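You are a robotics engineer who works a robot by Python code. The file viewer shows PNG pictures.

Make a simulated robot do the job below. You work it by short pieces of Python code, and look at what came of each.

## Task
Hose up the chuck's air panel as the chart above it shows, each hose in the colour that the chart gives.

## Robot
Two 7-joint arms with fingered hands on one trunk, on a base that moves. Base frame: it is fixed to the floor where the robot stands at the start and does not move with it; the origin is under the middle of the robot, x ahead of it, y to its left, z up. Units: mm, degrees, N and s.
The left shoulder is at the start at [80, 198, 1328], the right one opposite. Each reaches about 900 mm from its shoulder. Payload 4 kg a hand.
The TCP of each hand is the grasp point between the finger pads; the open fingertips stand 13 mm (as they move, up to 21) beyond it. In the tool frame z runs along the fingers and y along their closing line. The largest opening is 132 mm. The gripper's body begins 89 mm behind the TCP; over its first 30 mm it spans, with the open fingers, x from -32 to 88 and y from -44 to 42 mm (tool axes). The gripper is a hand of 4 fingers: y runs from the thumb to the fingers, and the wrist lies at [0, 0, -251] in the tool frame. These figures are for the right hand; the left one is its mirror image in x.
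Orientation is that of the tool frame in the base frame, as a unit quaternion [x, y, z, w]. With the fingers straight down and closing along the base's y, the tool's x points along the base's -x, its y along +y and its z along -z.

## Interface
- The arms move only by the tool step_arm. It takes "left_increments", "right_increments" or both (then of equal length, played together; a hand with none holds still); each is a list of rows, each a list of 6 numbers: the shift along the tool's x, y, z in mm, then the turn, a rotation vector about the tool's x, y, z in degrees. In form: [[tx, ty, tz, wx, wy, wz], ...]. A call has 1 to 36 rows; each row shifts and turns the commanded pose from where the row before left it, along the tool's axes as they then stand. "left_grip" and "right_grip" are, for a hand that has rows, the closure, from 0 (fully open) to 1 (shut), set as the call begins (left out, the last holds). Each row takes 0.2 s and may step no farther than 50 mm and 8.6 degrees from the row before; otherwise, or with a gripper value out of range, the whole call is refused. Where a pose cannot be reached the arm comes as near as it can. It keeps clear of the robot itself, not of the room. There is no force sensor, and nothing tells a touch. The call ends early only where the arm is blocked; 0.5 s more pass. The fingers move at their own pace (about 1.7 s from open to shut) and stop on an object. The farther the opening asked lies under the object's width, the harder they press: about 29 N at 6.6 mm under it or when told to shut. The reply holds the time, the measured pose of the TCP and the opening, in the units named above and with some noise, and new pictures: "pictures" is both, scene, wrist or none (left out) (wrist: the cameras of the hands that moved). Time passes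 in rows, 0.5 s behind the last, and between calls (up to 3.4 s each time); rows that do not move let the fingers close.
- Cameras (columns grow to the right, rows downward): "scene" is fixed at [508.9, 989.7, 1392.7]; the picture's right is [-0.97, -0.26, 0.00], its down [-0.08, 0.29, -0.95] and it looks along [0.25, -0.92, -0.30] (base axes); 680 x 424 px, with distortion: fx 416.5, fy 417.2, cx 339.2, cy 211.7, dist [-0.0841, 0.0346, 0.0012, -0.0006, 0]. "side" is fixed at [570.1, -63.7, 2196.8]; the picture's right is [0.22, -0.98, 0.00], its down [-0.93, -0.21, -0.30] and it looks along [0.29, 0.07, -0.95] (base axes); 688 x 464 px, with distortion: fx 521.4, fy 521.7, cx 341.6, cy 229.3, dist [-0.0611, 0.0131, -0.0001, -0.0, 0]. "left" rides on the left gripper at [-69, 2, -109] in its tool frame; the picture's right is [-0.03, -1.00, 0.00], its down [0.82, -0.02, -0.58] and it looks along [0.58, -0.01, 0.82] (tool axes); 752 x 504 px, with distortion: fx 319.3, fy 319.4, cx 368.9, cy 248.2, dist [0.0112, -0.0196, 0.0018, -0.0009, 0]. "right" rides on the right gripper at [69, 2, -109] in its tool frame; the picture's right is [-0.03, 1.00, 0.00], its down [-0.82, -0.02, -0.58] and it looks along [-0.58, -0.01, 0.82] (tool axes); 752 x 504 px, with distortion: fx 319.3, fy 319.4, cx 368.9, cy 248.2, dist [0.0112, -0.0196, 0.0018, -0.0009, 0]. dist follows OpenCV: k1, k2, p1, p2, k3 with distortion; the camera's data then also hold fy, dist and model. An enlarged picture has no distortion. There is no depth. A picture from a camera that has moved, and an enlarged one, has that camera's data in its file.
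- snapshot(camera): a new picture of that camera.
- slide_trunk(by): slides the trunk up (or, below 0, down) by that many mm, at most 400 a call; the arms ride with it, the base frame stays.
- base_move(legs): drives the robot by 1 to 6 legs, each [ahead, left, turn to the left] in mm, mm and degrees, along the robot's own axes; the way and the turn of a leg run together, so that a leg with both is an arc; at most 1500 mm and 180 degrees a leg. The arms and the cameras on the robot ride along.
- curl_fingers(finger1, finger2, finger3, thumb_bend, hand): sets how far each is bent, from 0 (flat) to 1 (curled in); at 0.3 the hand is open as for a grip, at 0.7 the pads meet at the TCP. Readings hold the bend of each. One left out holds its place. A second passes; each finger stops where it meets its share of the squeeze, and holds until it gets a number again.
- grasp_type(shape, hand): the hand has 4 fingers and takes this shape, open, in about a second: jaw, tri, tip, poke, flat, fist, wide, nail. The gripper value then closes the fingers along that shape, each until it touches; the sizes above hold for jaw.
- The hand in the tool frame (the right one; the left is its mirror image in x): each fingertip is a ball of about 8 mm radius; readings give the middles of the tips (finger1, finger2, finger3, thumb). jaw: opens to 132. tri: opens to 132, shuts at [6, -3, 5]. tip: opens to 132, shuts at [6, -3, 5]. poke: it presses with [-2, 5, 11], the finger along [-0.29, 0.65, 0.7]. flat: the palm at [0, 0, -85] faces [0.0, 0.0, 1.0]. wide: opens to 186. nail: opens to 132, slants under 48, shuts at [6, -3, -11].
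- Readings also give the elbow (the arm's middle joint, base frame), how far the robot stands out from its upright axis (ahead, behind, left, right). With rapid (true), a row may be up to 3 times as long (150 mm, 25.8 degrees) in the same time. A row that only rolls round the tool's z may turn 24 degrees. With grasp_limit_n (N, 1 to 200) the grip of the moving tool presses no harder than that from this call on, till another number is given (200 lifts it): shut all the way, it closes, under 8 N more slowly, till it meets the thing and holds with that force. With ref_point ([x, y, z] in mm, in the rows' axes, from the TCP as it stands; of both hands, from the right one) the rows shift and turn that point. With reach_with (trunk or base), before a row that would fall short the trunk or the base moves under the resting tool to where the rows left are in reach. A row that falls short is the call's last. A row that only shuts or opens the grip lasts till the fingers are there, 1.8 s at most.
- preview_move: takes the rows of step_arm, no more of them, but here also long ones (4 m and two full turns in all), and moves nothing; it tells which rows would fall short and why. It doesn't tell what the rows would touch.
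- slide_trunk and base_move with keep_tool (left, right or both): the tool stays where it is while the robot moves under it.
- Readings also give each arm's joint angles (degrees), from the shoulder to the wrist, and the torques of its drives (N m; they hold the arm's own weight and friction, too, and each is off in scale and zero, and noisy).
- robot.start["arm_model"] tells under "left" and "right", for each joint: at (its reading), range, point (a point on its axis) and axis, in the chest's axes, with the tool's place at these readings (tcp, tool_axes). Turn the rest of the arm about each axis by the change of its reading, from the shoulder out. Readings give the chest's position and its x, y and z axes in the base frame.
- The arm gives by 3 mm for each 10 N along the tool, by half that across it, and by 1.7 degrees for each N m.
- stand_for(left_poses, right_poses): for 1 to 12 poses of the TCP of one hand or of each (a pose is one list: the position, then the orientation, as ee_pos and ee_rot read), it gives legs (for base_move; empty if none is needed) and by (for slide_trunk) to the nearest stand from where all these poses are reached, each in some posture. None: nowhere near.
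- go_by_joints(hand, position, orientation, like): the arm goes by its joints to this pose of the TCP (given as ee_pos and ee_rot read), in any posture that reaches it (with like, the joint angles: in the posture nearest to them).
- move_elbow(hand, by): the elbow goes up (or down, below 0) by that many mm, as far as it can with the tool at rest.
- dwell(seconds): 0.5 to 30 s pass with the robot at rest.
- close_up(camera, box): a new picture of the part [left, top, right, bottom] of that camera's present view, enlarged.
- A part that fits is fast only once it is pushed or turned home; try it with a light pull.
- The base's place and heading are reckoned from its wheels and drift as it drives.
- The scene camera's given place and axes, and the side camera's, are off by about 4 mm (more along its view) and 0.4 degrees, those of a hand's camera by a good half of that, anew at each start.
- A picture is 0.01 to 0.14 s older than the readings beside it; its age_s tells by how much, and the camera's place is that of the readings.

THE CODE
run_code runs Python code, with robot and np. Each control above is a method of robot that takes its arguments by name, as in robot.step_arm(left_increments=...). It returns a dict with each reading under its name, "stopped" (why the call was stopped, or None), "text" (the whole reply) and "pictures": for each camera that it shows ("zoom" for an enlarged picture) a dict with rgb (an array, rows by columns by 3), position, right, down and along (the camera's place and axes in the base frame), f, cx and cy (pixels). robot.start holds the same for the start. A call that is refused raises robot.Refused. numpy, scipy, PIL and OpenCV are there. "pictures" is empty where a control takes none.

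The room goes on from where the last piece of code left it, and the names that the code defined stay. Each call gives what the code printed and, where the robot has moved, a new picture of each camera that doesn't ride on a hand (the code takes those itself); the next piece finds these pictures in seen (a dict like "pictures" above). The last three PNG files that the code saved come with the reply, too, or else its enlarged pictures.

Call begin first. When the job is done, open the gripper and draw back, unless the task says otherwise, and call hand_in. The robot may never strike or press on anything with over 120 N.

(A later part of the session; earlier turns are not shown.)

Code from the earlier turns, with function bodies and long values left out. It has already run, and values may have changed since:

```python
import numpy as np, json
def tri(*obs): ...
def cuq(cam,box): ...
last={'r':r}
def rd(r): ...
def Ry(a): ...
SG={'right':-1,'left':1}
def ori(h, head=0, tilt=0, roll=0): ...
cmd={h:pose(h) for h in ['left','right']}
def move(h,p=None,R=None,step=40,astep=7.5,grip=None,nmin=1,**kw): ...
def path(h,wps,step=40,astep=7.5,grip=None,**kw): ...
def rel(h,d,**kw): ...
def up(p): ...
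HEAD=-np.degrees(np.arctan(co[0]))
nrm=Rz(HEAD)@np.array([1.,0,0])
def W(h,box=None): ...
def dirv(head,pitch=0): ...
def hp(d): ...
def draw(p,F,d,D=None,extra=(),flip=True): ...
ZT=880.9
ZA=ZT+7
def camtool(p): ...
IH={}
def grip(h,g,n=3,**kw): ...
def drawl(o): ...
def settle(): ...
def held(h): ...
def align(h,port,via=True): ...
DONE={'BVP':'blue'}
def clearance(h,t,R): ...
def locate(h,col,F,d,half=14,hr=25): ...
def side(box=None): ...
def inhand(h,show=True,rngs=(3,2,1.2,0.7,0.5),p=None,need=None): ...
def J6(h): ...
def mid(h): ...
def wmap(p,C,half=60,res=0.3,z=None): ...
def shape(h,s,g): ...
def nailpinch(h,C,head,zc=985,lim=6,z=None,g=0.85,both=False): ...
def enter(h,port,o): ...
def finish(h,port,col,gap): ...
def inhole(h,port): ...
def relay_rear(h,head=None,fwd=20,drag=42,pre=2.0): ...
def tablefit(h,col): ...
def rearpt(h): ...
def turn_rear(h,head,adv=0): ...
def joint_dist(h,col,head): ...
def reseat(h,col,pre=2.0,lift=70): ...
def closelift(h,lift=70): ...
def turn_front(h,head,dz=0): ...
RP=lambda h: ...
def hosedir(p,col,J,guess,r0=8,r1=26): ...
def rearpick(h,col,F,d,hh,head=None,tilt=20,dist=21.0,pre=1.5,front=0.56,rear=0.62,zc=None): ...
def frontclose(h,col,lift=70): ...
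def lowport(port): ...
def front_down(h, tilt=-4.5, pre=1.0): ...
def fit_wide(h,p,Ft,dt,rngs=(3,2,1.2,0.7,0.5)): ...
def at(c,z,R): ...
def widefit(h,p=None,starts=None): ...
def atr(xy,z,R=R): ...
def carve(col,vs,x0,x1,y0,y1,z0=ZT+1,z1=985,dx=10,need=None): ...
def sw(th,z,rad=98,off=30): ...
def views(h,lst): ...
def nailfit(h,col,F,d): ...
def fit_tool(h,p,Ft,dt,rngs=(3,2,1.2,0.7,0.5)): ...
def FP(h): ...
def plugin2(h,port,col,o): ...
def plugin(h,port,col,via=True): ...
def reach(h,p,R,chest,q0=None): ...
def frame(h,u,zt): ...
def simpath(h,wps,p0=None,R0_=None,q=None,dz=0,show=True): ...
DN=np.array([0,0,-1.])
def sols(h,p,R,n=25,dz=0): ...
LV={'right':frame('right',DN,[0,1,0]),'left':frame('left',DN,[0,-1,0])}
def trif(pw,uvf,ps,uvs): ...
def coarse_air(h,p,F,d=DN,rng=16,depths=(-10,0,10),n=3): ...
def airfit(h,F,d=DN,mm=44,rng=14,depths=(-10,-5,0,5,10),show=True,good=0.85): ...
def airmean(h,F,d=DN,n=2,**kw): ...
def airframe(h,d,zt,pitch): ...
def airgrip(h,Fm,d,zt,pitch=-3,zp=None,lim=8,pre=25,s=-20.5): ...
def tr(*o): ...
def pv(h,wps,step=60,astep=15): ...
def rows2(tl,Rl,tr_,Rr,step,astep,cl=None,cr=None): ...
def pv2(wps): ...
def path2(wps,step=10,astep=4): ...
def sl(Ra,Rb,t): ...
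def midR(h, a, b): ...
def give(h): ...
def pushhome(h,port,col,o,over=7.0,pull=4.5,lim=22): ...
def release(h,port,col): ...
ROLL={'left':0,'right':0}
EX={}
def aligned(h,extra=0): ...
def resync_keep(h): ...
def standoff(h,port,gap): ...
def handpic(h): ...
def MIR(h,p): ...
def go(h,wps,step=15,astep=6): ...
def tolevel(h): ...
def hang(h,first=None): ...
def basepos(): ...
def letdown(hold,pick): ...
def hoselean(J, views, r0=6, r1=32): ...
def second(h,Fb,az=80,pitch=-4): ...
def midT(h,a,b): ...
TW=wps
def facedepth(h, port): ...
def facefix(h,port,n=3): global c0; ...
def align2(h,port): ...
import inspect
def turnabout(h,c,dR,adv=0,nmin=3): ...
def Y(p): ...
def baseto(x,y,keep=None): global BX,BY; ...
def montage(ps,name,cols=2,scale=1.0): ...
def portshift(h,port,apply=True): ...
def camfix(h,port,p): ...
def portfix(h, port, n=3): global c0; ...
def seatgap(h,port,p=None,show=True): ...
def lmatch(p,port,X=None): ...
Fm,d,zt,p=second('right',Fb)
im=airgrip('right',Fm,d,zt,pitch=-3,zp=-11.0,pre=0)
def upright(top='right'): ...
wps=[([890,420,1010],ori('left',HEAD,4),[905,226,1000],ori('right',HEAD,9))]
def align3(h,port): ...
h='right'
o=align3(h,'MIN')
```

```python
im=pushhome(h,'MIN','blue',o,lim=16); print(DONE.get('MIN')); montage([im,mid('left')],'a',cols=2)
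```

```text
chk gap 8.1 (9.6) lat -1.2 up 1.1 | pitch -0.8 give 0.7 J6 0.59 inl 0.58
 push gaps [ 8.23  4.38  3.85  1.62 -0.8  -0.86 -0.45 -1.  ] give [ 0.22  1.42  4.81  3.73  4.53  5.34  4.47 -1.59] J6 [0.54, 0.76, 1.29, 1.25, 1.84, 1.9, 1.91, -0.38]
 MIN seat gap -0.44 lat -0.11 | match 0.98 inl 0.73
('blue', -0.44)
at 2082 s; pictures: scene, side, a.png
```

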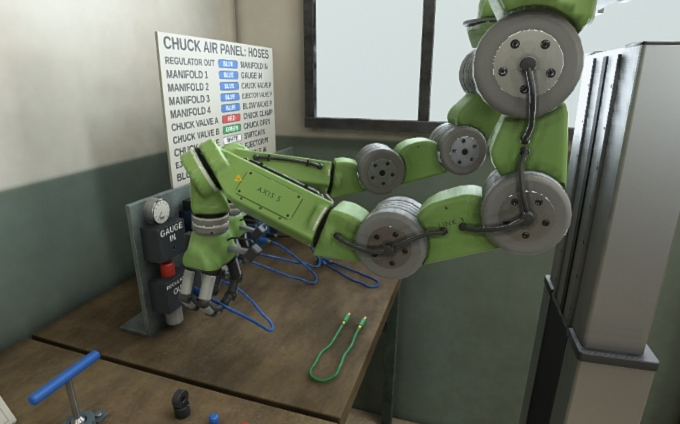

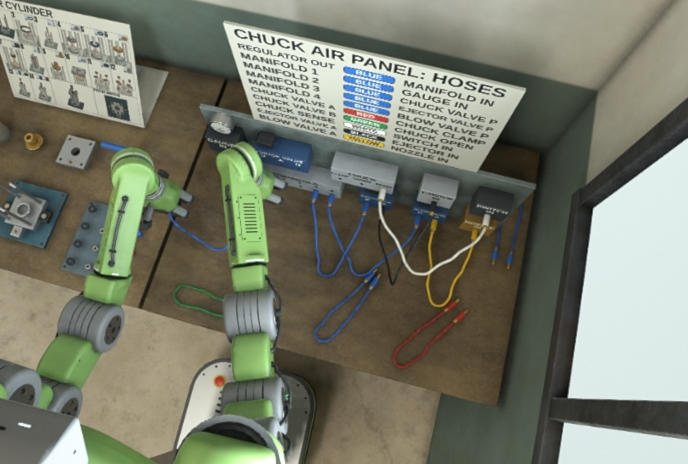

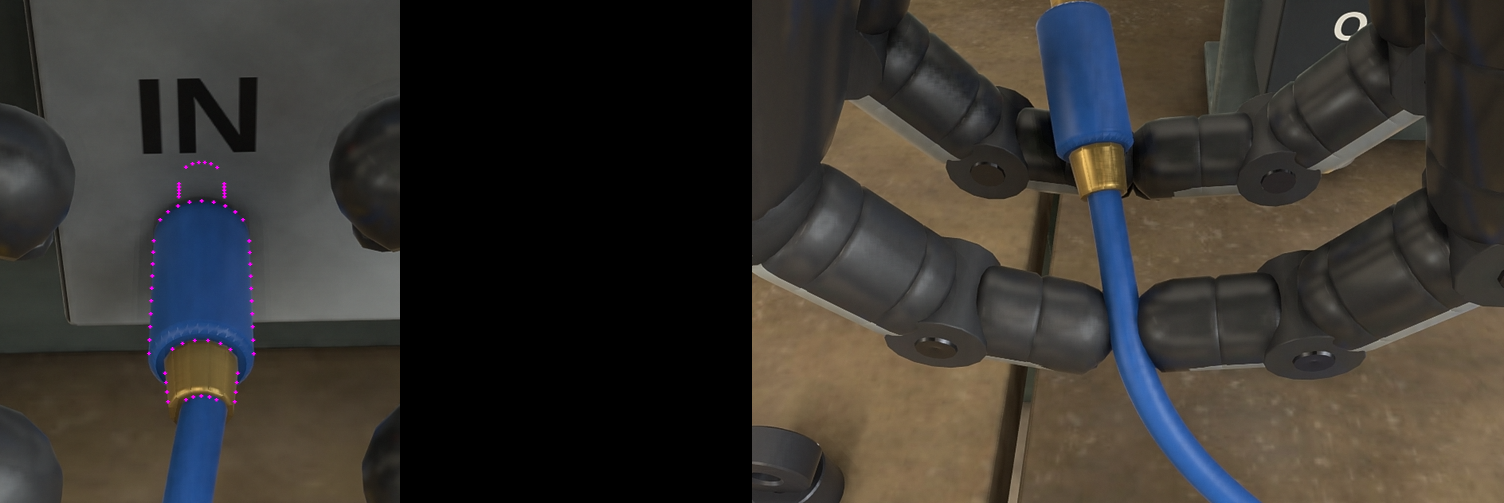

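```python
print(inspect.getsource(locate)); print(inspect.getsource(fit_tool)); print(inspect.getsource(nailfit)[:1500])
go('right',[(cmd['right'][0]+np.array([-25,0,25]),None),([900,130,1060],ori('right',0,4)),([870,80,1080],ori('right',0,2))])
h='left'
go(h,[([895,365,930],ori(h,-5,3)),([900,360,ZT+8],ori(h,-5,3),8)]); settle()
grip(h,0.9,4,grasp_limit_n=200); grip(h,0.78,5); rd(robot.dwell(seconds=1.5)); montage([mid(h),up(W(h))],'a')
```

```text
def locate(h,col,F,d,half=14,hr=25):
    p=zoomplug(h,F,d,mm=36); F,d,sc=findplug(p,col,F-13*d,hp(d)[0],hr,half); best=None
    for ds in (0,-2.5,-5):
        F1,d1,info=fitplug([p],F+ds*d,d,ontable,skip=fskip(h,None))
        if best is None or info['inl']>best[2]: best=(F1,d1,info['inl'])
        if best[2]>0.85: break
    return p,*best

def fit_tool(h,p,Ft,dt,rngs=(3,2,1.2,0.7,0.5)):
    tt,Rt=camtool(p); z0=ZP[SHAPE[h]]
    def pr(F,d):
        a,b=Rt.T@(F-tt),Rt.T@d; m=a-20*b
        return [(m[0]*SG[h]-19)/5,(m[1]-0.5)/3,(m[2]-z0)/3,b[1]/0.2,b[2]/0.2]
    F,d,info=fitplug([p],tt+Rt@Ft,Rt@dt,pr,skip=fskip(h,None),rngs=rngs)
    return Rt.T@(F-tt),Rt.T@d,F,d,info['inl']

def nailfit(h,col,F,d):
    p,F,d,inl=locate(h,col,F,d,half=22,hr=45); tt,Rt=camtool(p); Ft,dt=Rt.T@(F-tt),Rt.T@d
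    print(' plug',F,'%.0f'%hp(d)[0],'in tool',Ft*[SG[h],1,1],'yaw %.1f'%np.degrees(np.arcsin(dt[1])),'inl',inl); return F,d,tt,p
at 2095 s; pictures: scene, side, a.png
```

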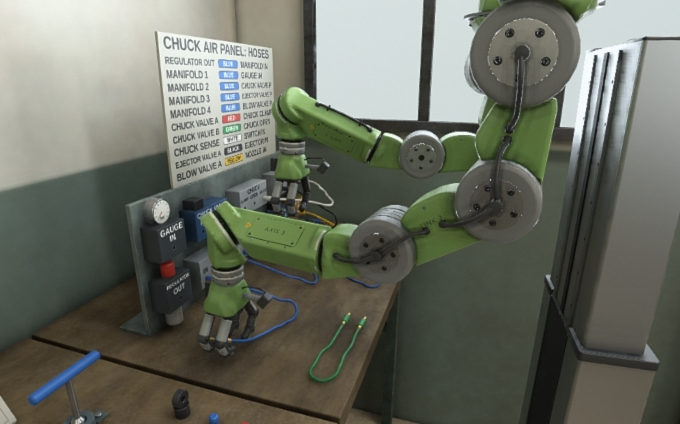

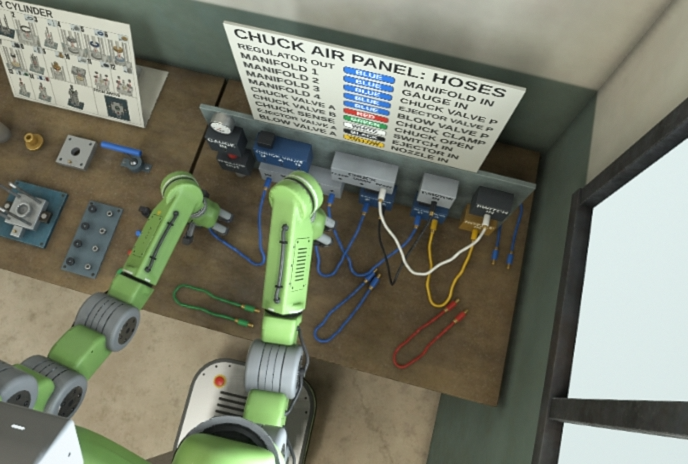

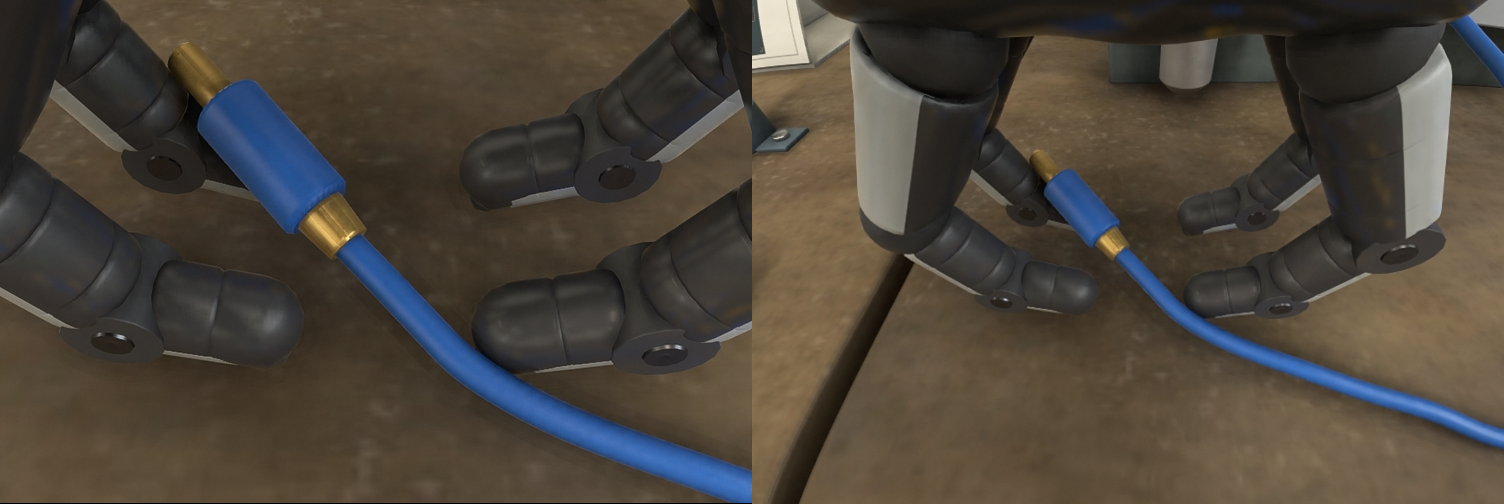

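```python
grip(h,0.62,5); move(h,cmd[h][0]+[0,14,0],step=3); rd(robot.dwell(seconds=1.0)); im1=mid(h)
move(h,cmd[h][0]+[-5,0,40],ori(h,20,0),step=8); settle(); p=W(h); montage([im1,up(p),wmap(p,[900,360],80,0.32)],'a',cols=3)
```

```text
at 2101 s; pictures: scene, side, a.png
```

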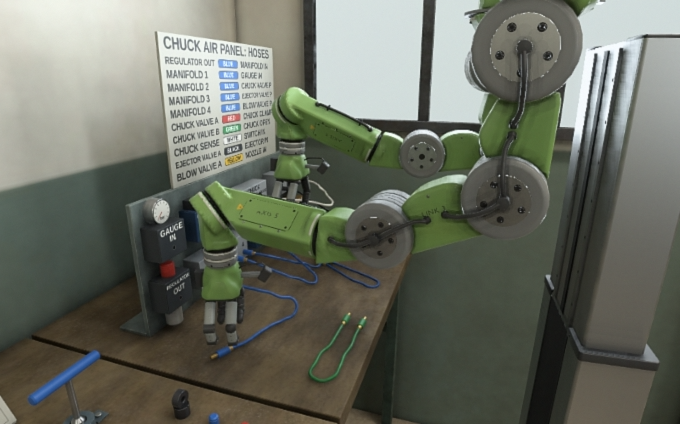

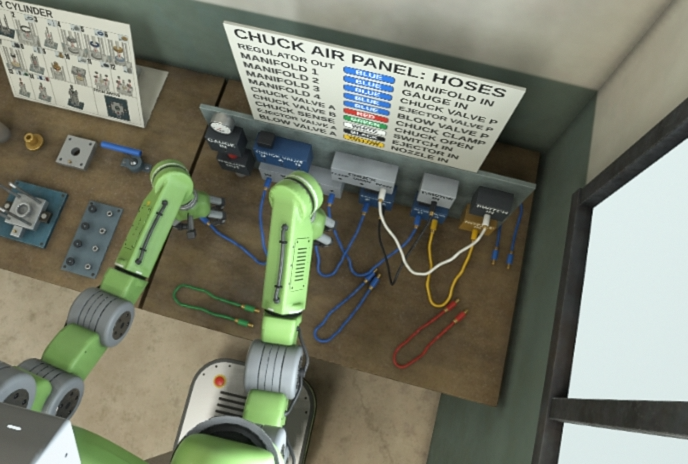

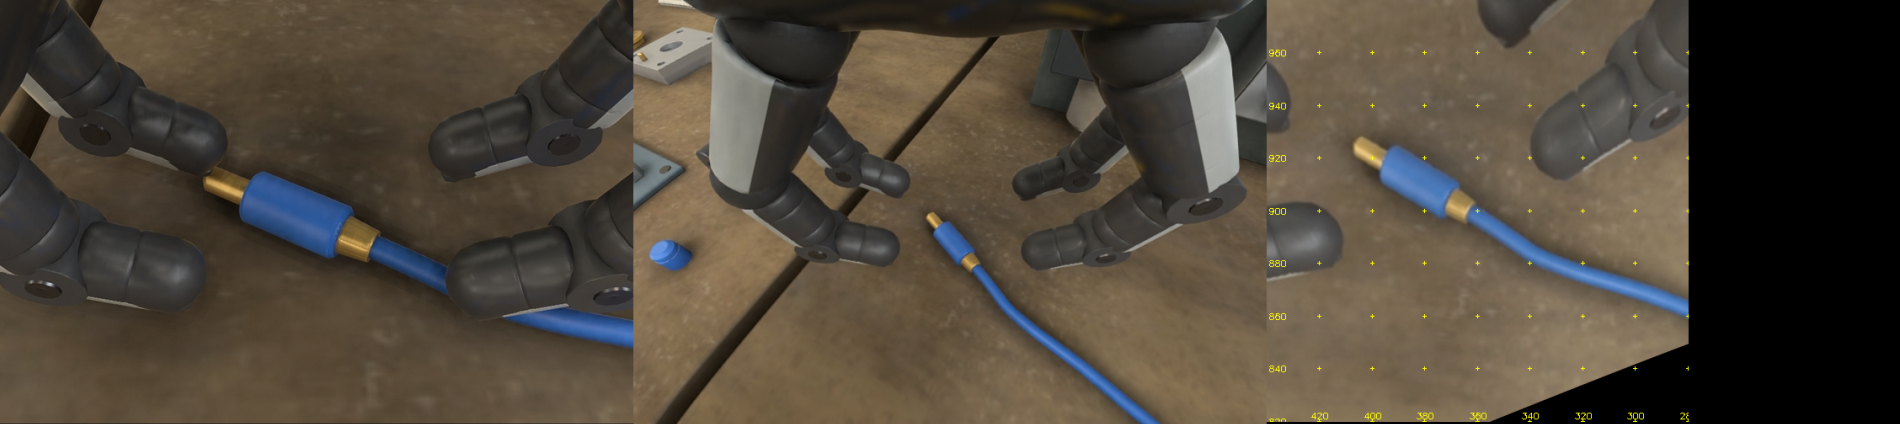

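```python
def nailpick(h,col,F,d,tilt=4,s=-20.5,dz=-3.0,lim=8,g=0.79,lift=25):
    def gp(F,d):
        hd=hp(d)[0]; R=ori(h,hd,tilt); c=F+s*dirv(hd); t=c-R@FP(h); t[2]=ZT+dz; return t,R
    t,R=gp(F,d); go(h,[(np.r_[t[:2],max(cmd[h][0][2],t[2]+22)],R),(t+[0,0,22],R)]); shape(h,'nail',g); settle()
    p,F,d,inl=locate(h,col,F,d); tt,Rt=camtool(p); print(' plug',F,np.array(hp(d)),'inl',inl); im0=draw(p,F,d)[:,176:576]
    if inl<0.6: montage([im0],'a',cols=1); raise RuntimeError('poor plug fit')
    t,R=gp(F,d)
    if clearance(h,t,R)<3: raise RuntimeError('too near the panel')
    path(h,[(cmd[h][0]+np.r_[(t-tt)[:2],0],R),(cmd[h][0]+t-tt,R,5)]); im1=mid(h)
    IH[h]=(np.array([SG[h]*(18-s),0,-10.]),np.array([SG[h],0,0.]))
    grip(h,1.0,8,grasp_limit_n=lim); rel(h,[0,0,lift],step=5); rd(robot.dwell(seconds=1.0)); p,F,d,inl=inhand(h)
    print(' tips',np.array(last['r'][h+'_fingertips'])[:,1:].ravel()); return [im0,im1,mid(h)]
ims=nailpick('left','blue',np.array([917,394,ZA]),dirv(58)); montage(ims,'a',cols=3)
```

```text
plug [913.87 393.52 888.26] [59.72  1.38] inl 1.0
 in tool [38.97  2.18 -6.31] yaw,pitch [ 0.49 -3.34] inl 0.73
 tips [  7.4 -10.8  11.4 -11.7 -12.7 -11.6  -9.1 -11.2]
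at 2113 s; pictures: scene, side, a.png
```

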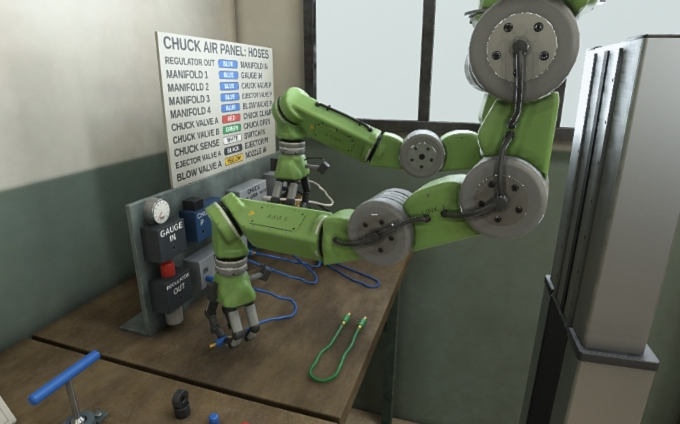

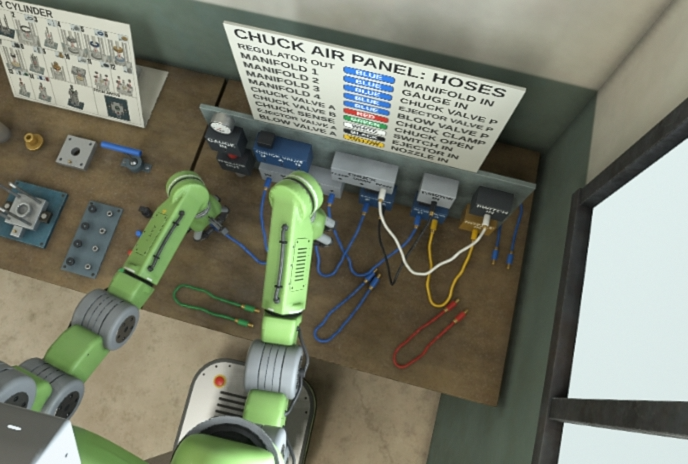

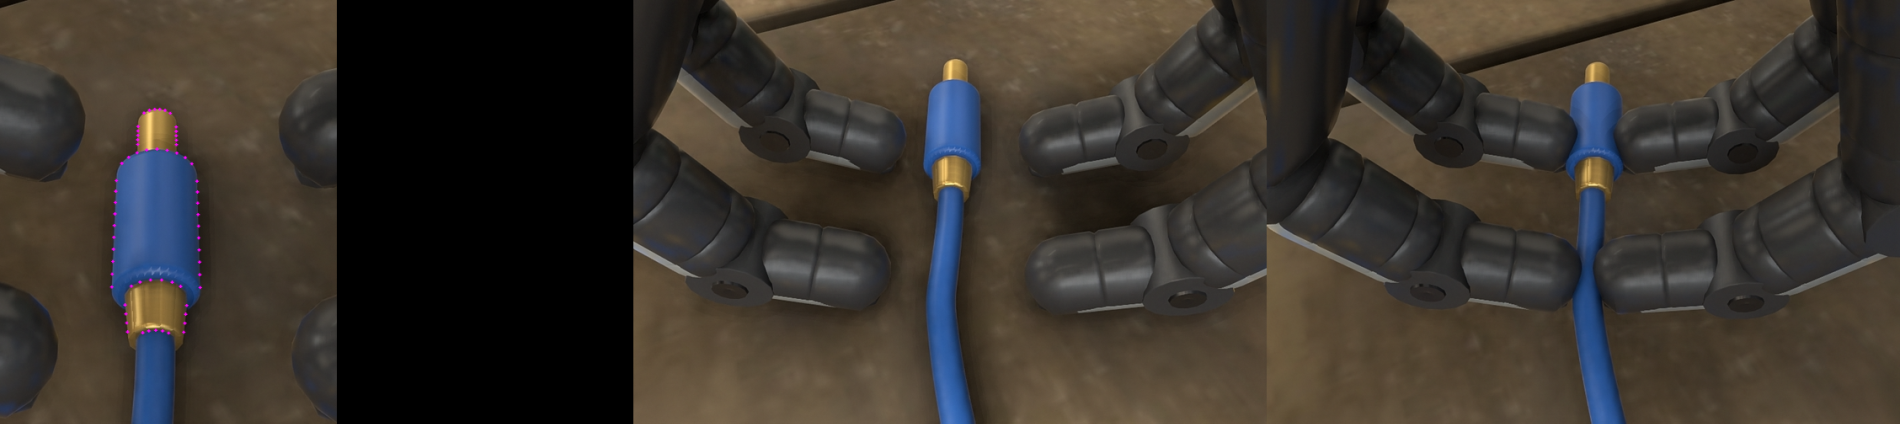

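```python
h='left'
go(h,[([905,365,935],ori(h,30,4)),([925,335,950],ori(h,HEAD,4))],step=8,astep=4); EX['REG']=5.0
o=align3(h,'REG'); print(hp(cmd[h][1]@np.array([SG[h],0,0]))); montage([drawl(o),up(W(h))],'a',cols=2)
```

```text
in tool [38.61  2.26 -6.5 ] yaw,pitch [ 0.92 -3.66] inl 0.73
 in tool [38.6   2.23 -6.53] yaw,pitch [ 0.79 -3.56] inl 0.73
 port off (depth,lat) [] m 0.84
 port off (depth,lat) [] m 0.84
 look gap 10.6 lat -1.39 up -0.86 | yaw 0.4 pitch 1.5 | rim 38 sc 0.86 inl 0.73 [38.37  2.22 -6.75]
 look gap 8.1 lat -0.45 up -0.88 | yaw 0.3 pitch 1.4 | rim 32 sc 0.85 inl 0.73 [38.23  2.22 -6.87]
 look gap 5.9 lat 0.03 up -1.00 | yaw 0.3 pitch 1.4 | rim 27 sc 0.83 inl 0.75 [38.14  2.22 -6.94]
 look gap 4.8 lat 0.02 up 0.06 | yaw 0.5 pitch 1.4 | rim 29 sc 0.83 inl 0.75 [38.16  2.22 -6.94]
(np.float64(-1.9951901235426952), np.float64(5.000000000000001))
at 2124 s; pictures: scene, side, a.png
```

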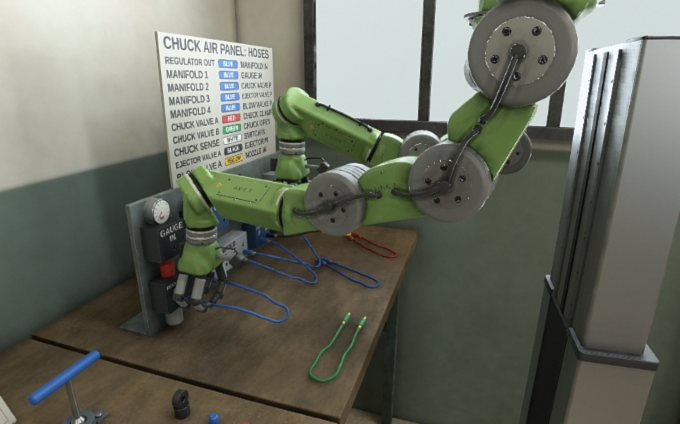

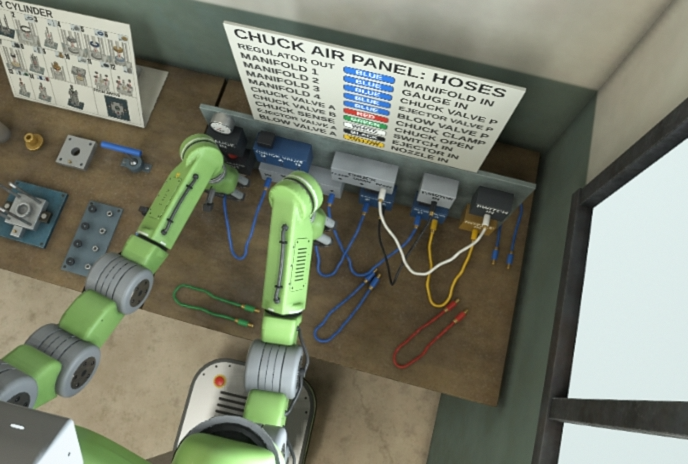

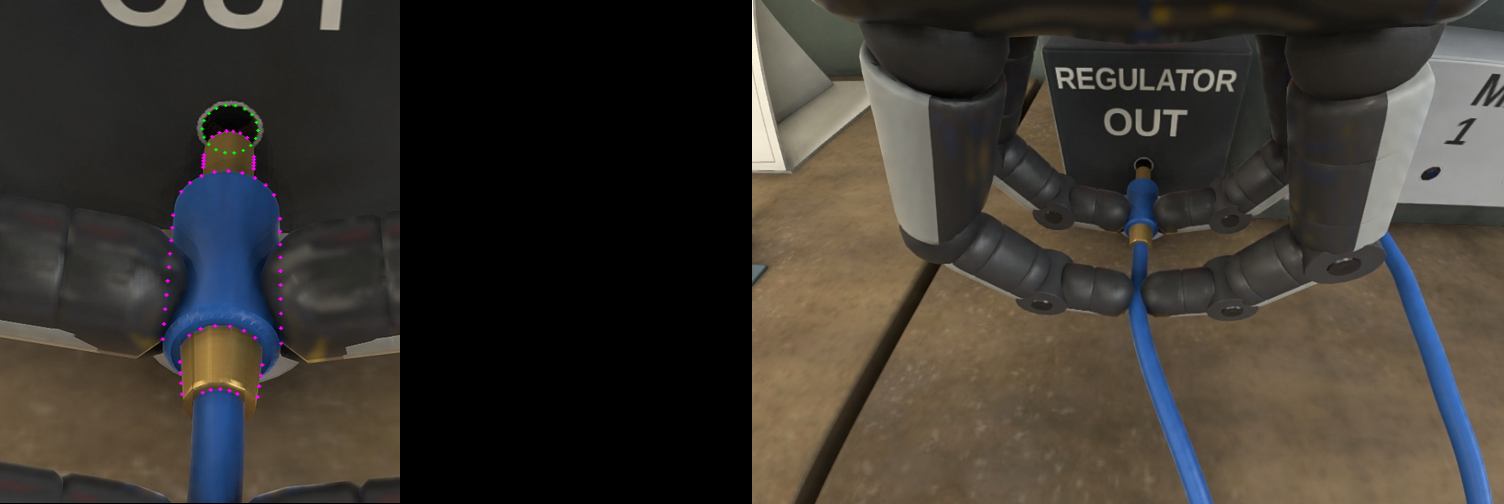

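```python
def tiltto(h,t_new,adv=0,nmin=3):
    p0,R=cmd[h]; Ft,dt=IH[h]; piv=Ft-10*dt; c=p0+R@piv
    hd=hp(R@np.array([SG[h],0,0]))[0]; R1=ori(h,hd,t_new,ROLL[h]) if ROLL[h]==0 else R@Ry(-(t_new-hp(R@np.array([SG[h],0,0]))[1])*0)
    return move(h,c+adv*nrm-R1@piv,R1,nmin=nmin,step=3,astep=2)
def feed(h,port,o,gmin=None):
    b=[]
    for k in range(2): settle(); b.append(give(h))
    base=np.mean(b); ok,c,ims=enter(h,port,o)
    if not ok: montage(ims,'a',cols=4,scale=0.7); raise RuntimeError('did not enter')
    t0=hp(cmd[h][1]@np.array([SG[h],0,0]))[1]
    if gmin is None: gmin=max(1.0,48-abs(IH[h][0][0])-(104+IH[h][0][2])*np.sin(np.radians(t0)))
    for k in range(4):
        o=inhole(h,port); g=give(h)-base; print(' feed gap %.1f give %.1f pitch %.1f inl %.2f'%(o['gap'],g,hp(o['d'])[1],o['inl']))
        if o['gap']<gmin+1 or g>3.5: break
        rel(h,np.clip(o['gap']-gmin-0.5*g,0.8,3)*nrm,step=1.5); settle()
    rel(h,-max(0,g-0.5)*nrm,nmin=2); o=inhole(h,port)
    return o
o=feed(h,'REG',o); montage([draw(o['p'],o['F'],o['d'])],'a',cols=1); print(o['gap'],o['inl'],o['m'])
```

```text
chk gap 7.3 (8.2) lat -1.6 up 0.7 | pitch 3.6 give 1.4 J6 0.50 inl 0.48
 feed gap 8.6 give 0.2 pitch 2.7 inl 0.52
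 feed gap 5.5 give 0.4 pitch 1.0 inl 0.53
 feed gap 4.6 give 2.1 pitch 2.6 inl 0.50
 feed gap 4.0 give 4.0 pitch 3.2 inl 0.50
3.8059829790786472 0.5 0.9311327
at 2131 s; pictures: scene, side, a.png
```

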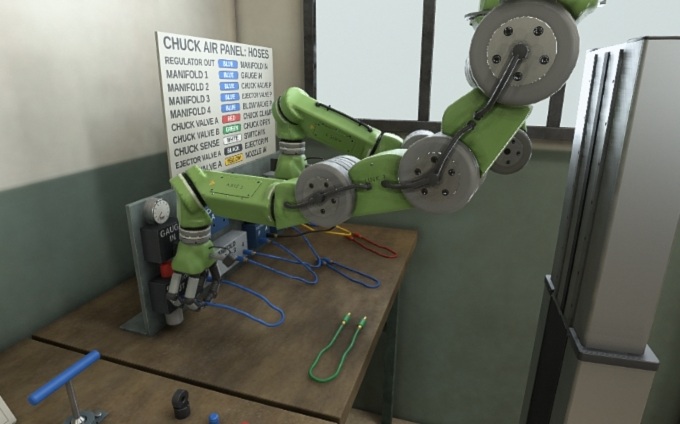

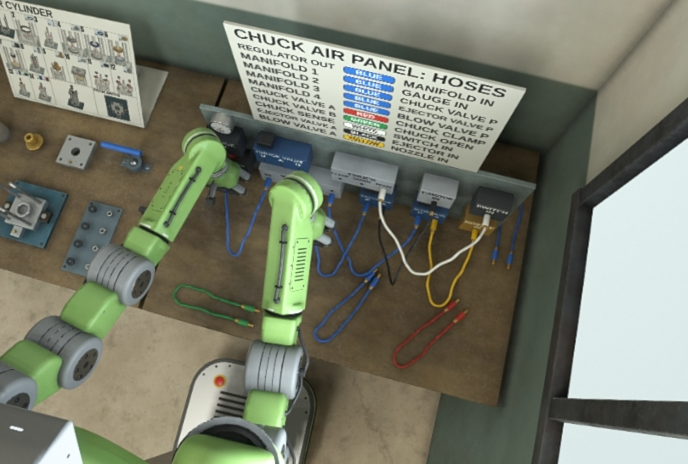

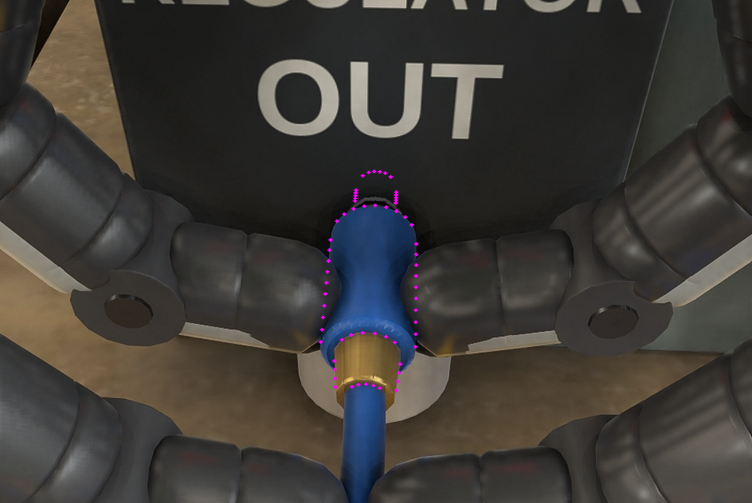

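```python
grip(h,0.81,4,grasp_limit_n=200); o=inhole(h,'REG'); print(o['gap'],o['inl'])
im=finish(h,'REG','blue',o['gap']); print(DONE.get('REG')); montage([im,up(W(h))],'a',cols=2)
```

```text
3.691977766261462 0.75
 press J6 -0.1 [-0.02, 1.35, 1.44, 2.33, -0.89] gaps [ 3.51  5.81 -0.29 -0.47 -1.02] give 5.2 lev 1.6
 REG seat gap -0.42 lat 0.26 | match 0.98 inl 0.75
('blue', -0.42)
at 2146 s; pictures: scene, side, a.png
```

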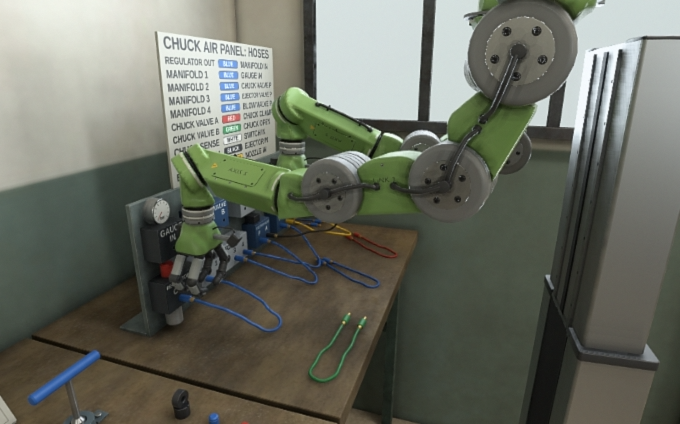

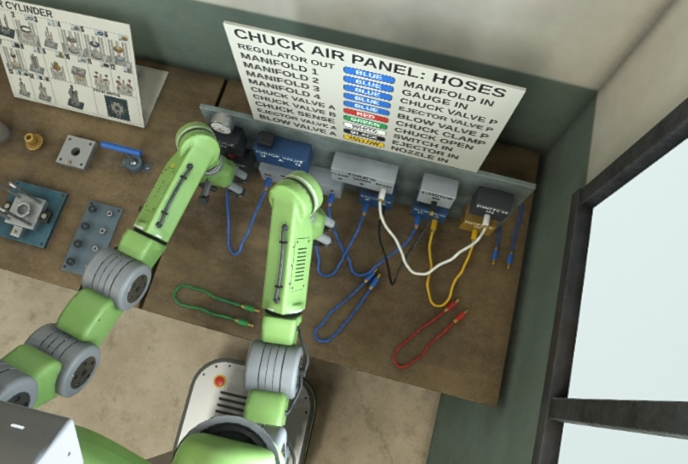

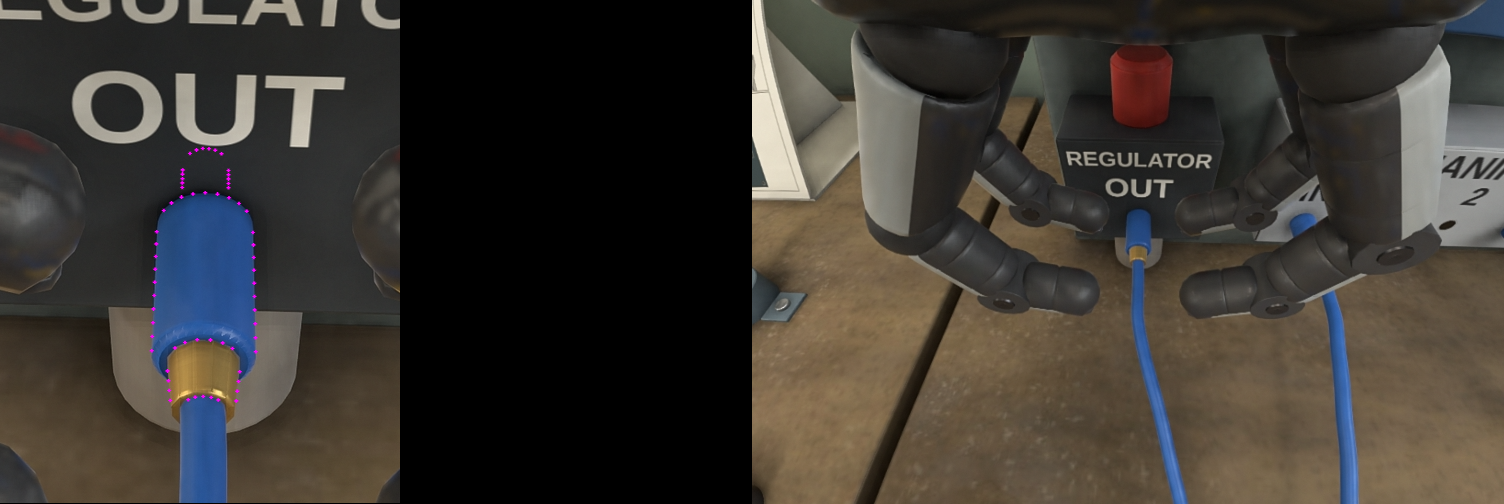

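```python
go('left',[(cmd['left'][0]+np.array([-30,0,20]),None),([880,420,1070],ori('left',0,2))])
go('right',[([860,70,1130],ori('right',0,3))])
baseto(235,250); baseto(235,110)
tolevel('left')
go('right',[([690,-20,1050],ori('right',25,0)),([660,-10,975],ori('right',60,0))]); shape('right','nail',0.7); settle()
p=W('right'); montage([wmap(p,[690,5],90,0.36),up(p)],'a',cols=2)
```

```text
base [232.2 251.9  -0.1] None
base [233.8 114.1  -0.5] None
at 2169 s; pictures: scene, side, a.png
```

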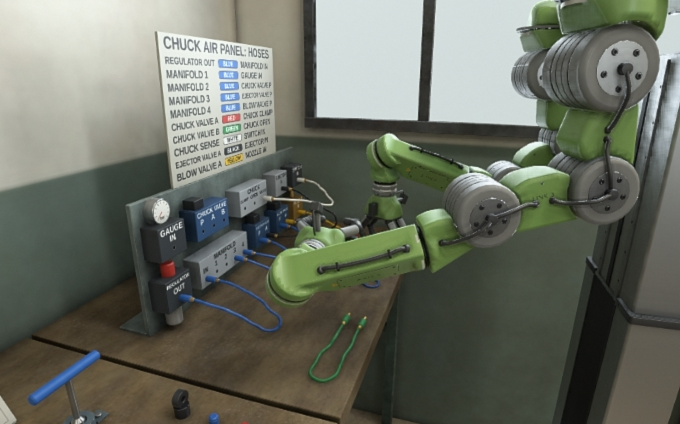

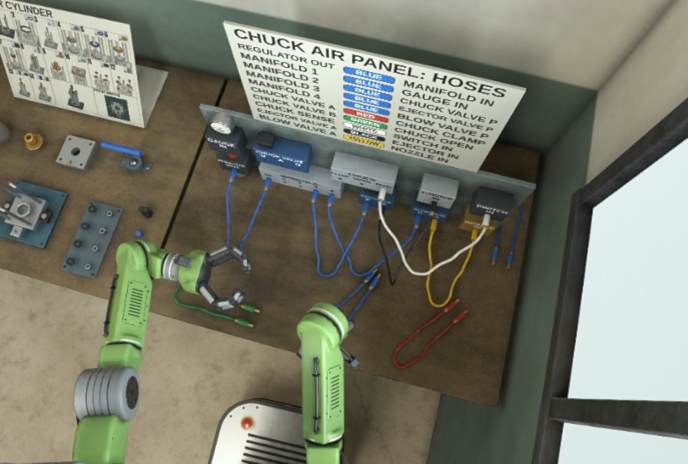

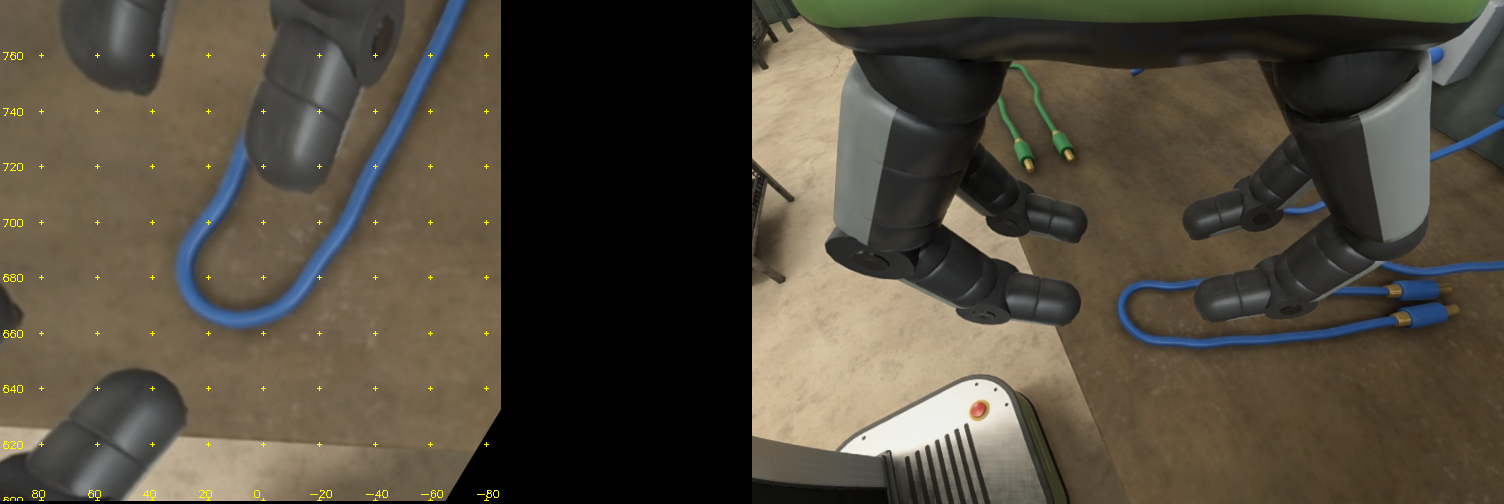

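```python
h='right'
def pinchgap(h):
    t=np.array(last['r'][h+'_fingertips']); return t[1,1]-t[2,1]
ims=nailpinch(h,[666.5,16],60,zc=960,lim=8,g=0.86)
if pinchgap(h)>13:
    go(h,[([675,0,960],ori(h,62,0)),([705,-15,1040],ori(h,68,12)),([730,-35,1120],ori(h,76,32)),(MIR(h,[850,150,1180]),ori(h,85,46)),(MIR(h,[850,110,1215]),ori(h,90,52))],step=10,astep=5)
    rd(robot.dwell(seconds=15)); print(pinchgap(h))
PS=cuq('scene',[260,170,420,290]); PD=side([220,220,380,330]); PW=W('left')
montage([PS['rgb'],PD['rgb'],PW['rgb'],ims[1]],'a',cols=2)
```

```text
pinch gaps front 16.4 rear 11.1
16.4
at 2202 s; pictures: scene, side, a.png
```

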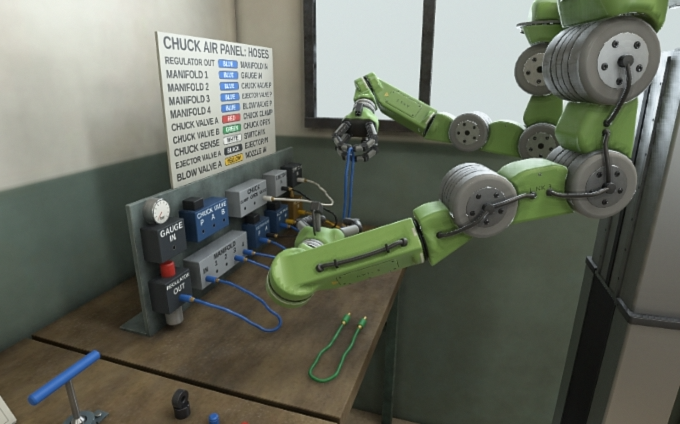

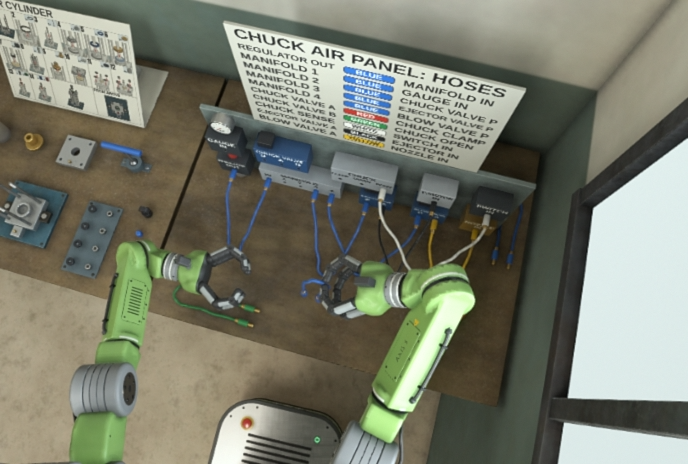

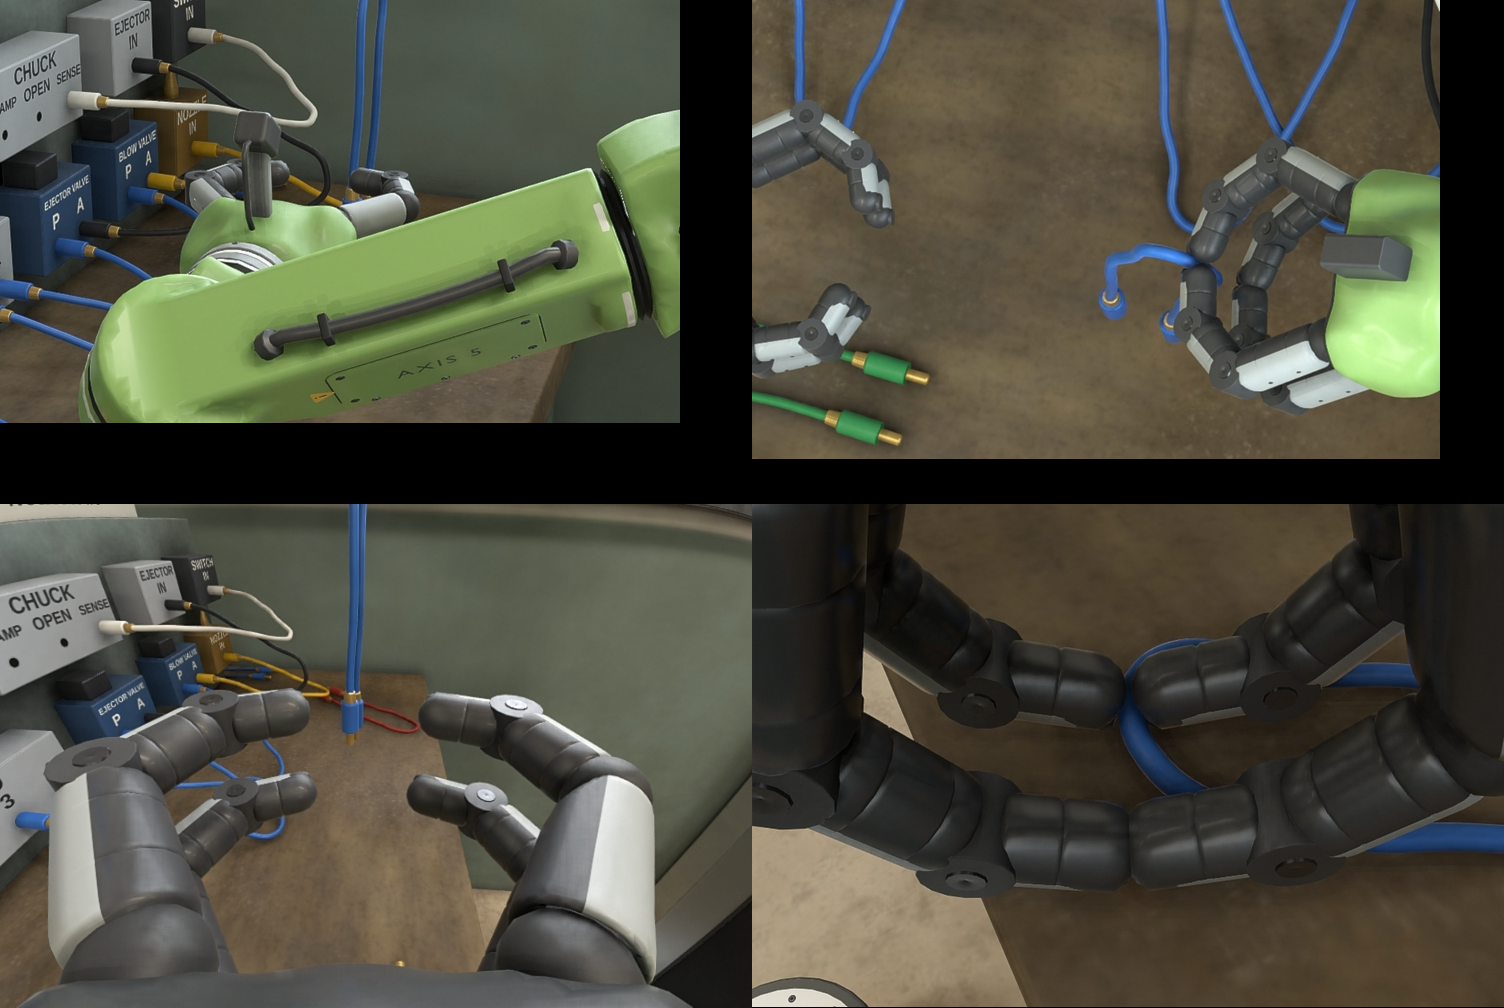

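```python
F,err=tri((PW,(351,226)),(PD,(362,309))); print(F,err)
h='left'; go(h,[(F+np.array([0,70,38.5]),LV[h])]); settle()
Fm,d,e,p=airmean(h,F,DN,rng=10,depths=(-12,-6,0,6)); im0=draw(p,Fm,d,flip=False)
PD=side([270,260,340,310]); montage([im0,PD['rgb']],'a')
```

```text
[ 747.45   64.15 1026.96] [0.4 0.4]
 air [ 748.03   62.26 1026.38] [-0.  0. -1.] in tool [37.04  0.86 70.73] inl 0.95
 air [ 748.47   61.99 1026.34] [-0.  0. -1.] in tool [37.18  1.5  71.1 ] inl 0.94
at 2204 s; pictures: scene, side, a.png
```

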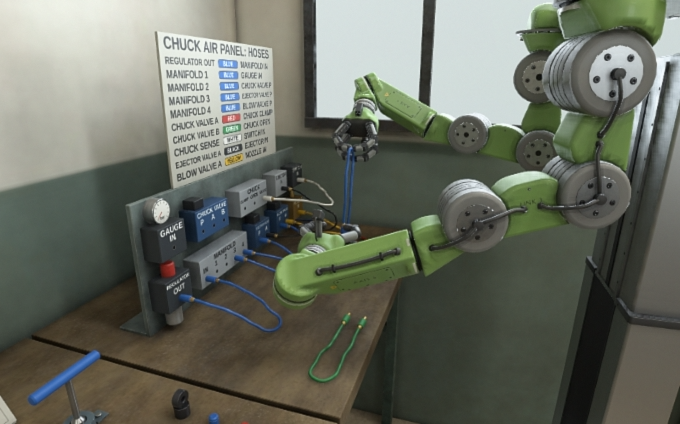

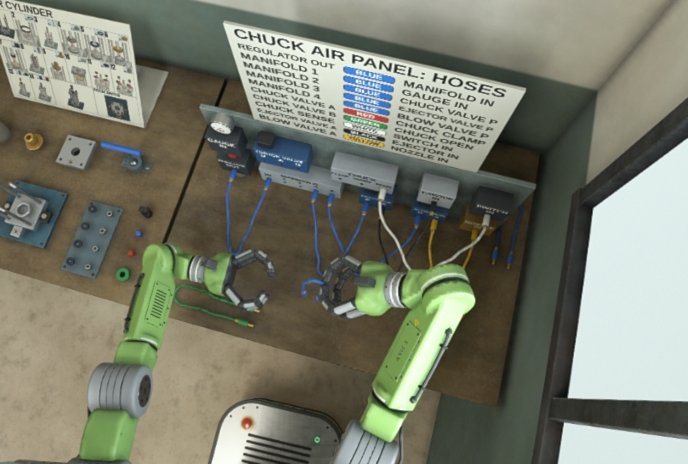

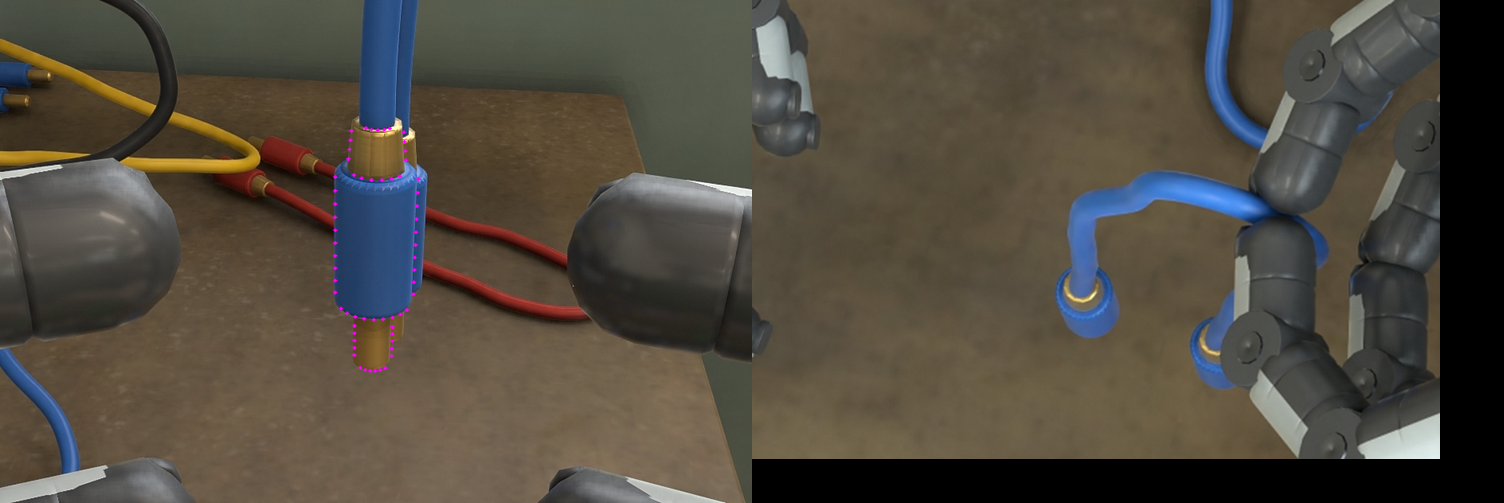

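```python
im=airgrip('left',Fm,d,[0,-1,0],pitch=-6,zp=-10.5); montage([im,mid('left')],'a',cols=2)
```

```text
air [ 748.68   60.65 1028.44] [ 0. -0. -1.] in tool [36.68  0.82 15.99] inl 0.94
 air [ 748.39   60.24 1028.16] [ 0.  0. -1.] in tool [36.93  0.44 16.42] inl 0.89
 air [ 747.81   60.62 1026.9 ] [ 0.  0. -1.] in tool [38.59  0.43 -8.71] inl 0.98
 air [ 747.63   60.16 1026.52] [ 0.  0. -1.] in tool [38.82  0.2  -8.05] inl 0.98
 in tool [ 39.91   2.33 -10.08] yaw,pitch [1.93 2.41] inl 0.81
 tips [  5.4 -10.1  12.3 -11.2 -12.6 -10.5 -11.3 -10.4]
at 2213 s; pictures: scene, side, a.png
```

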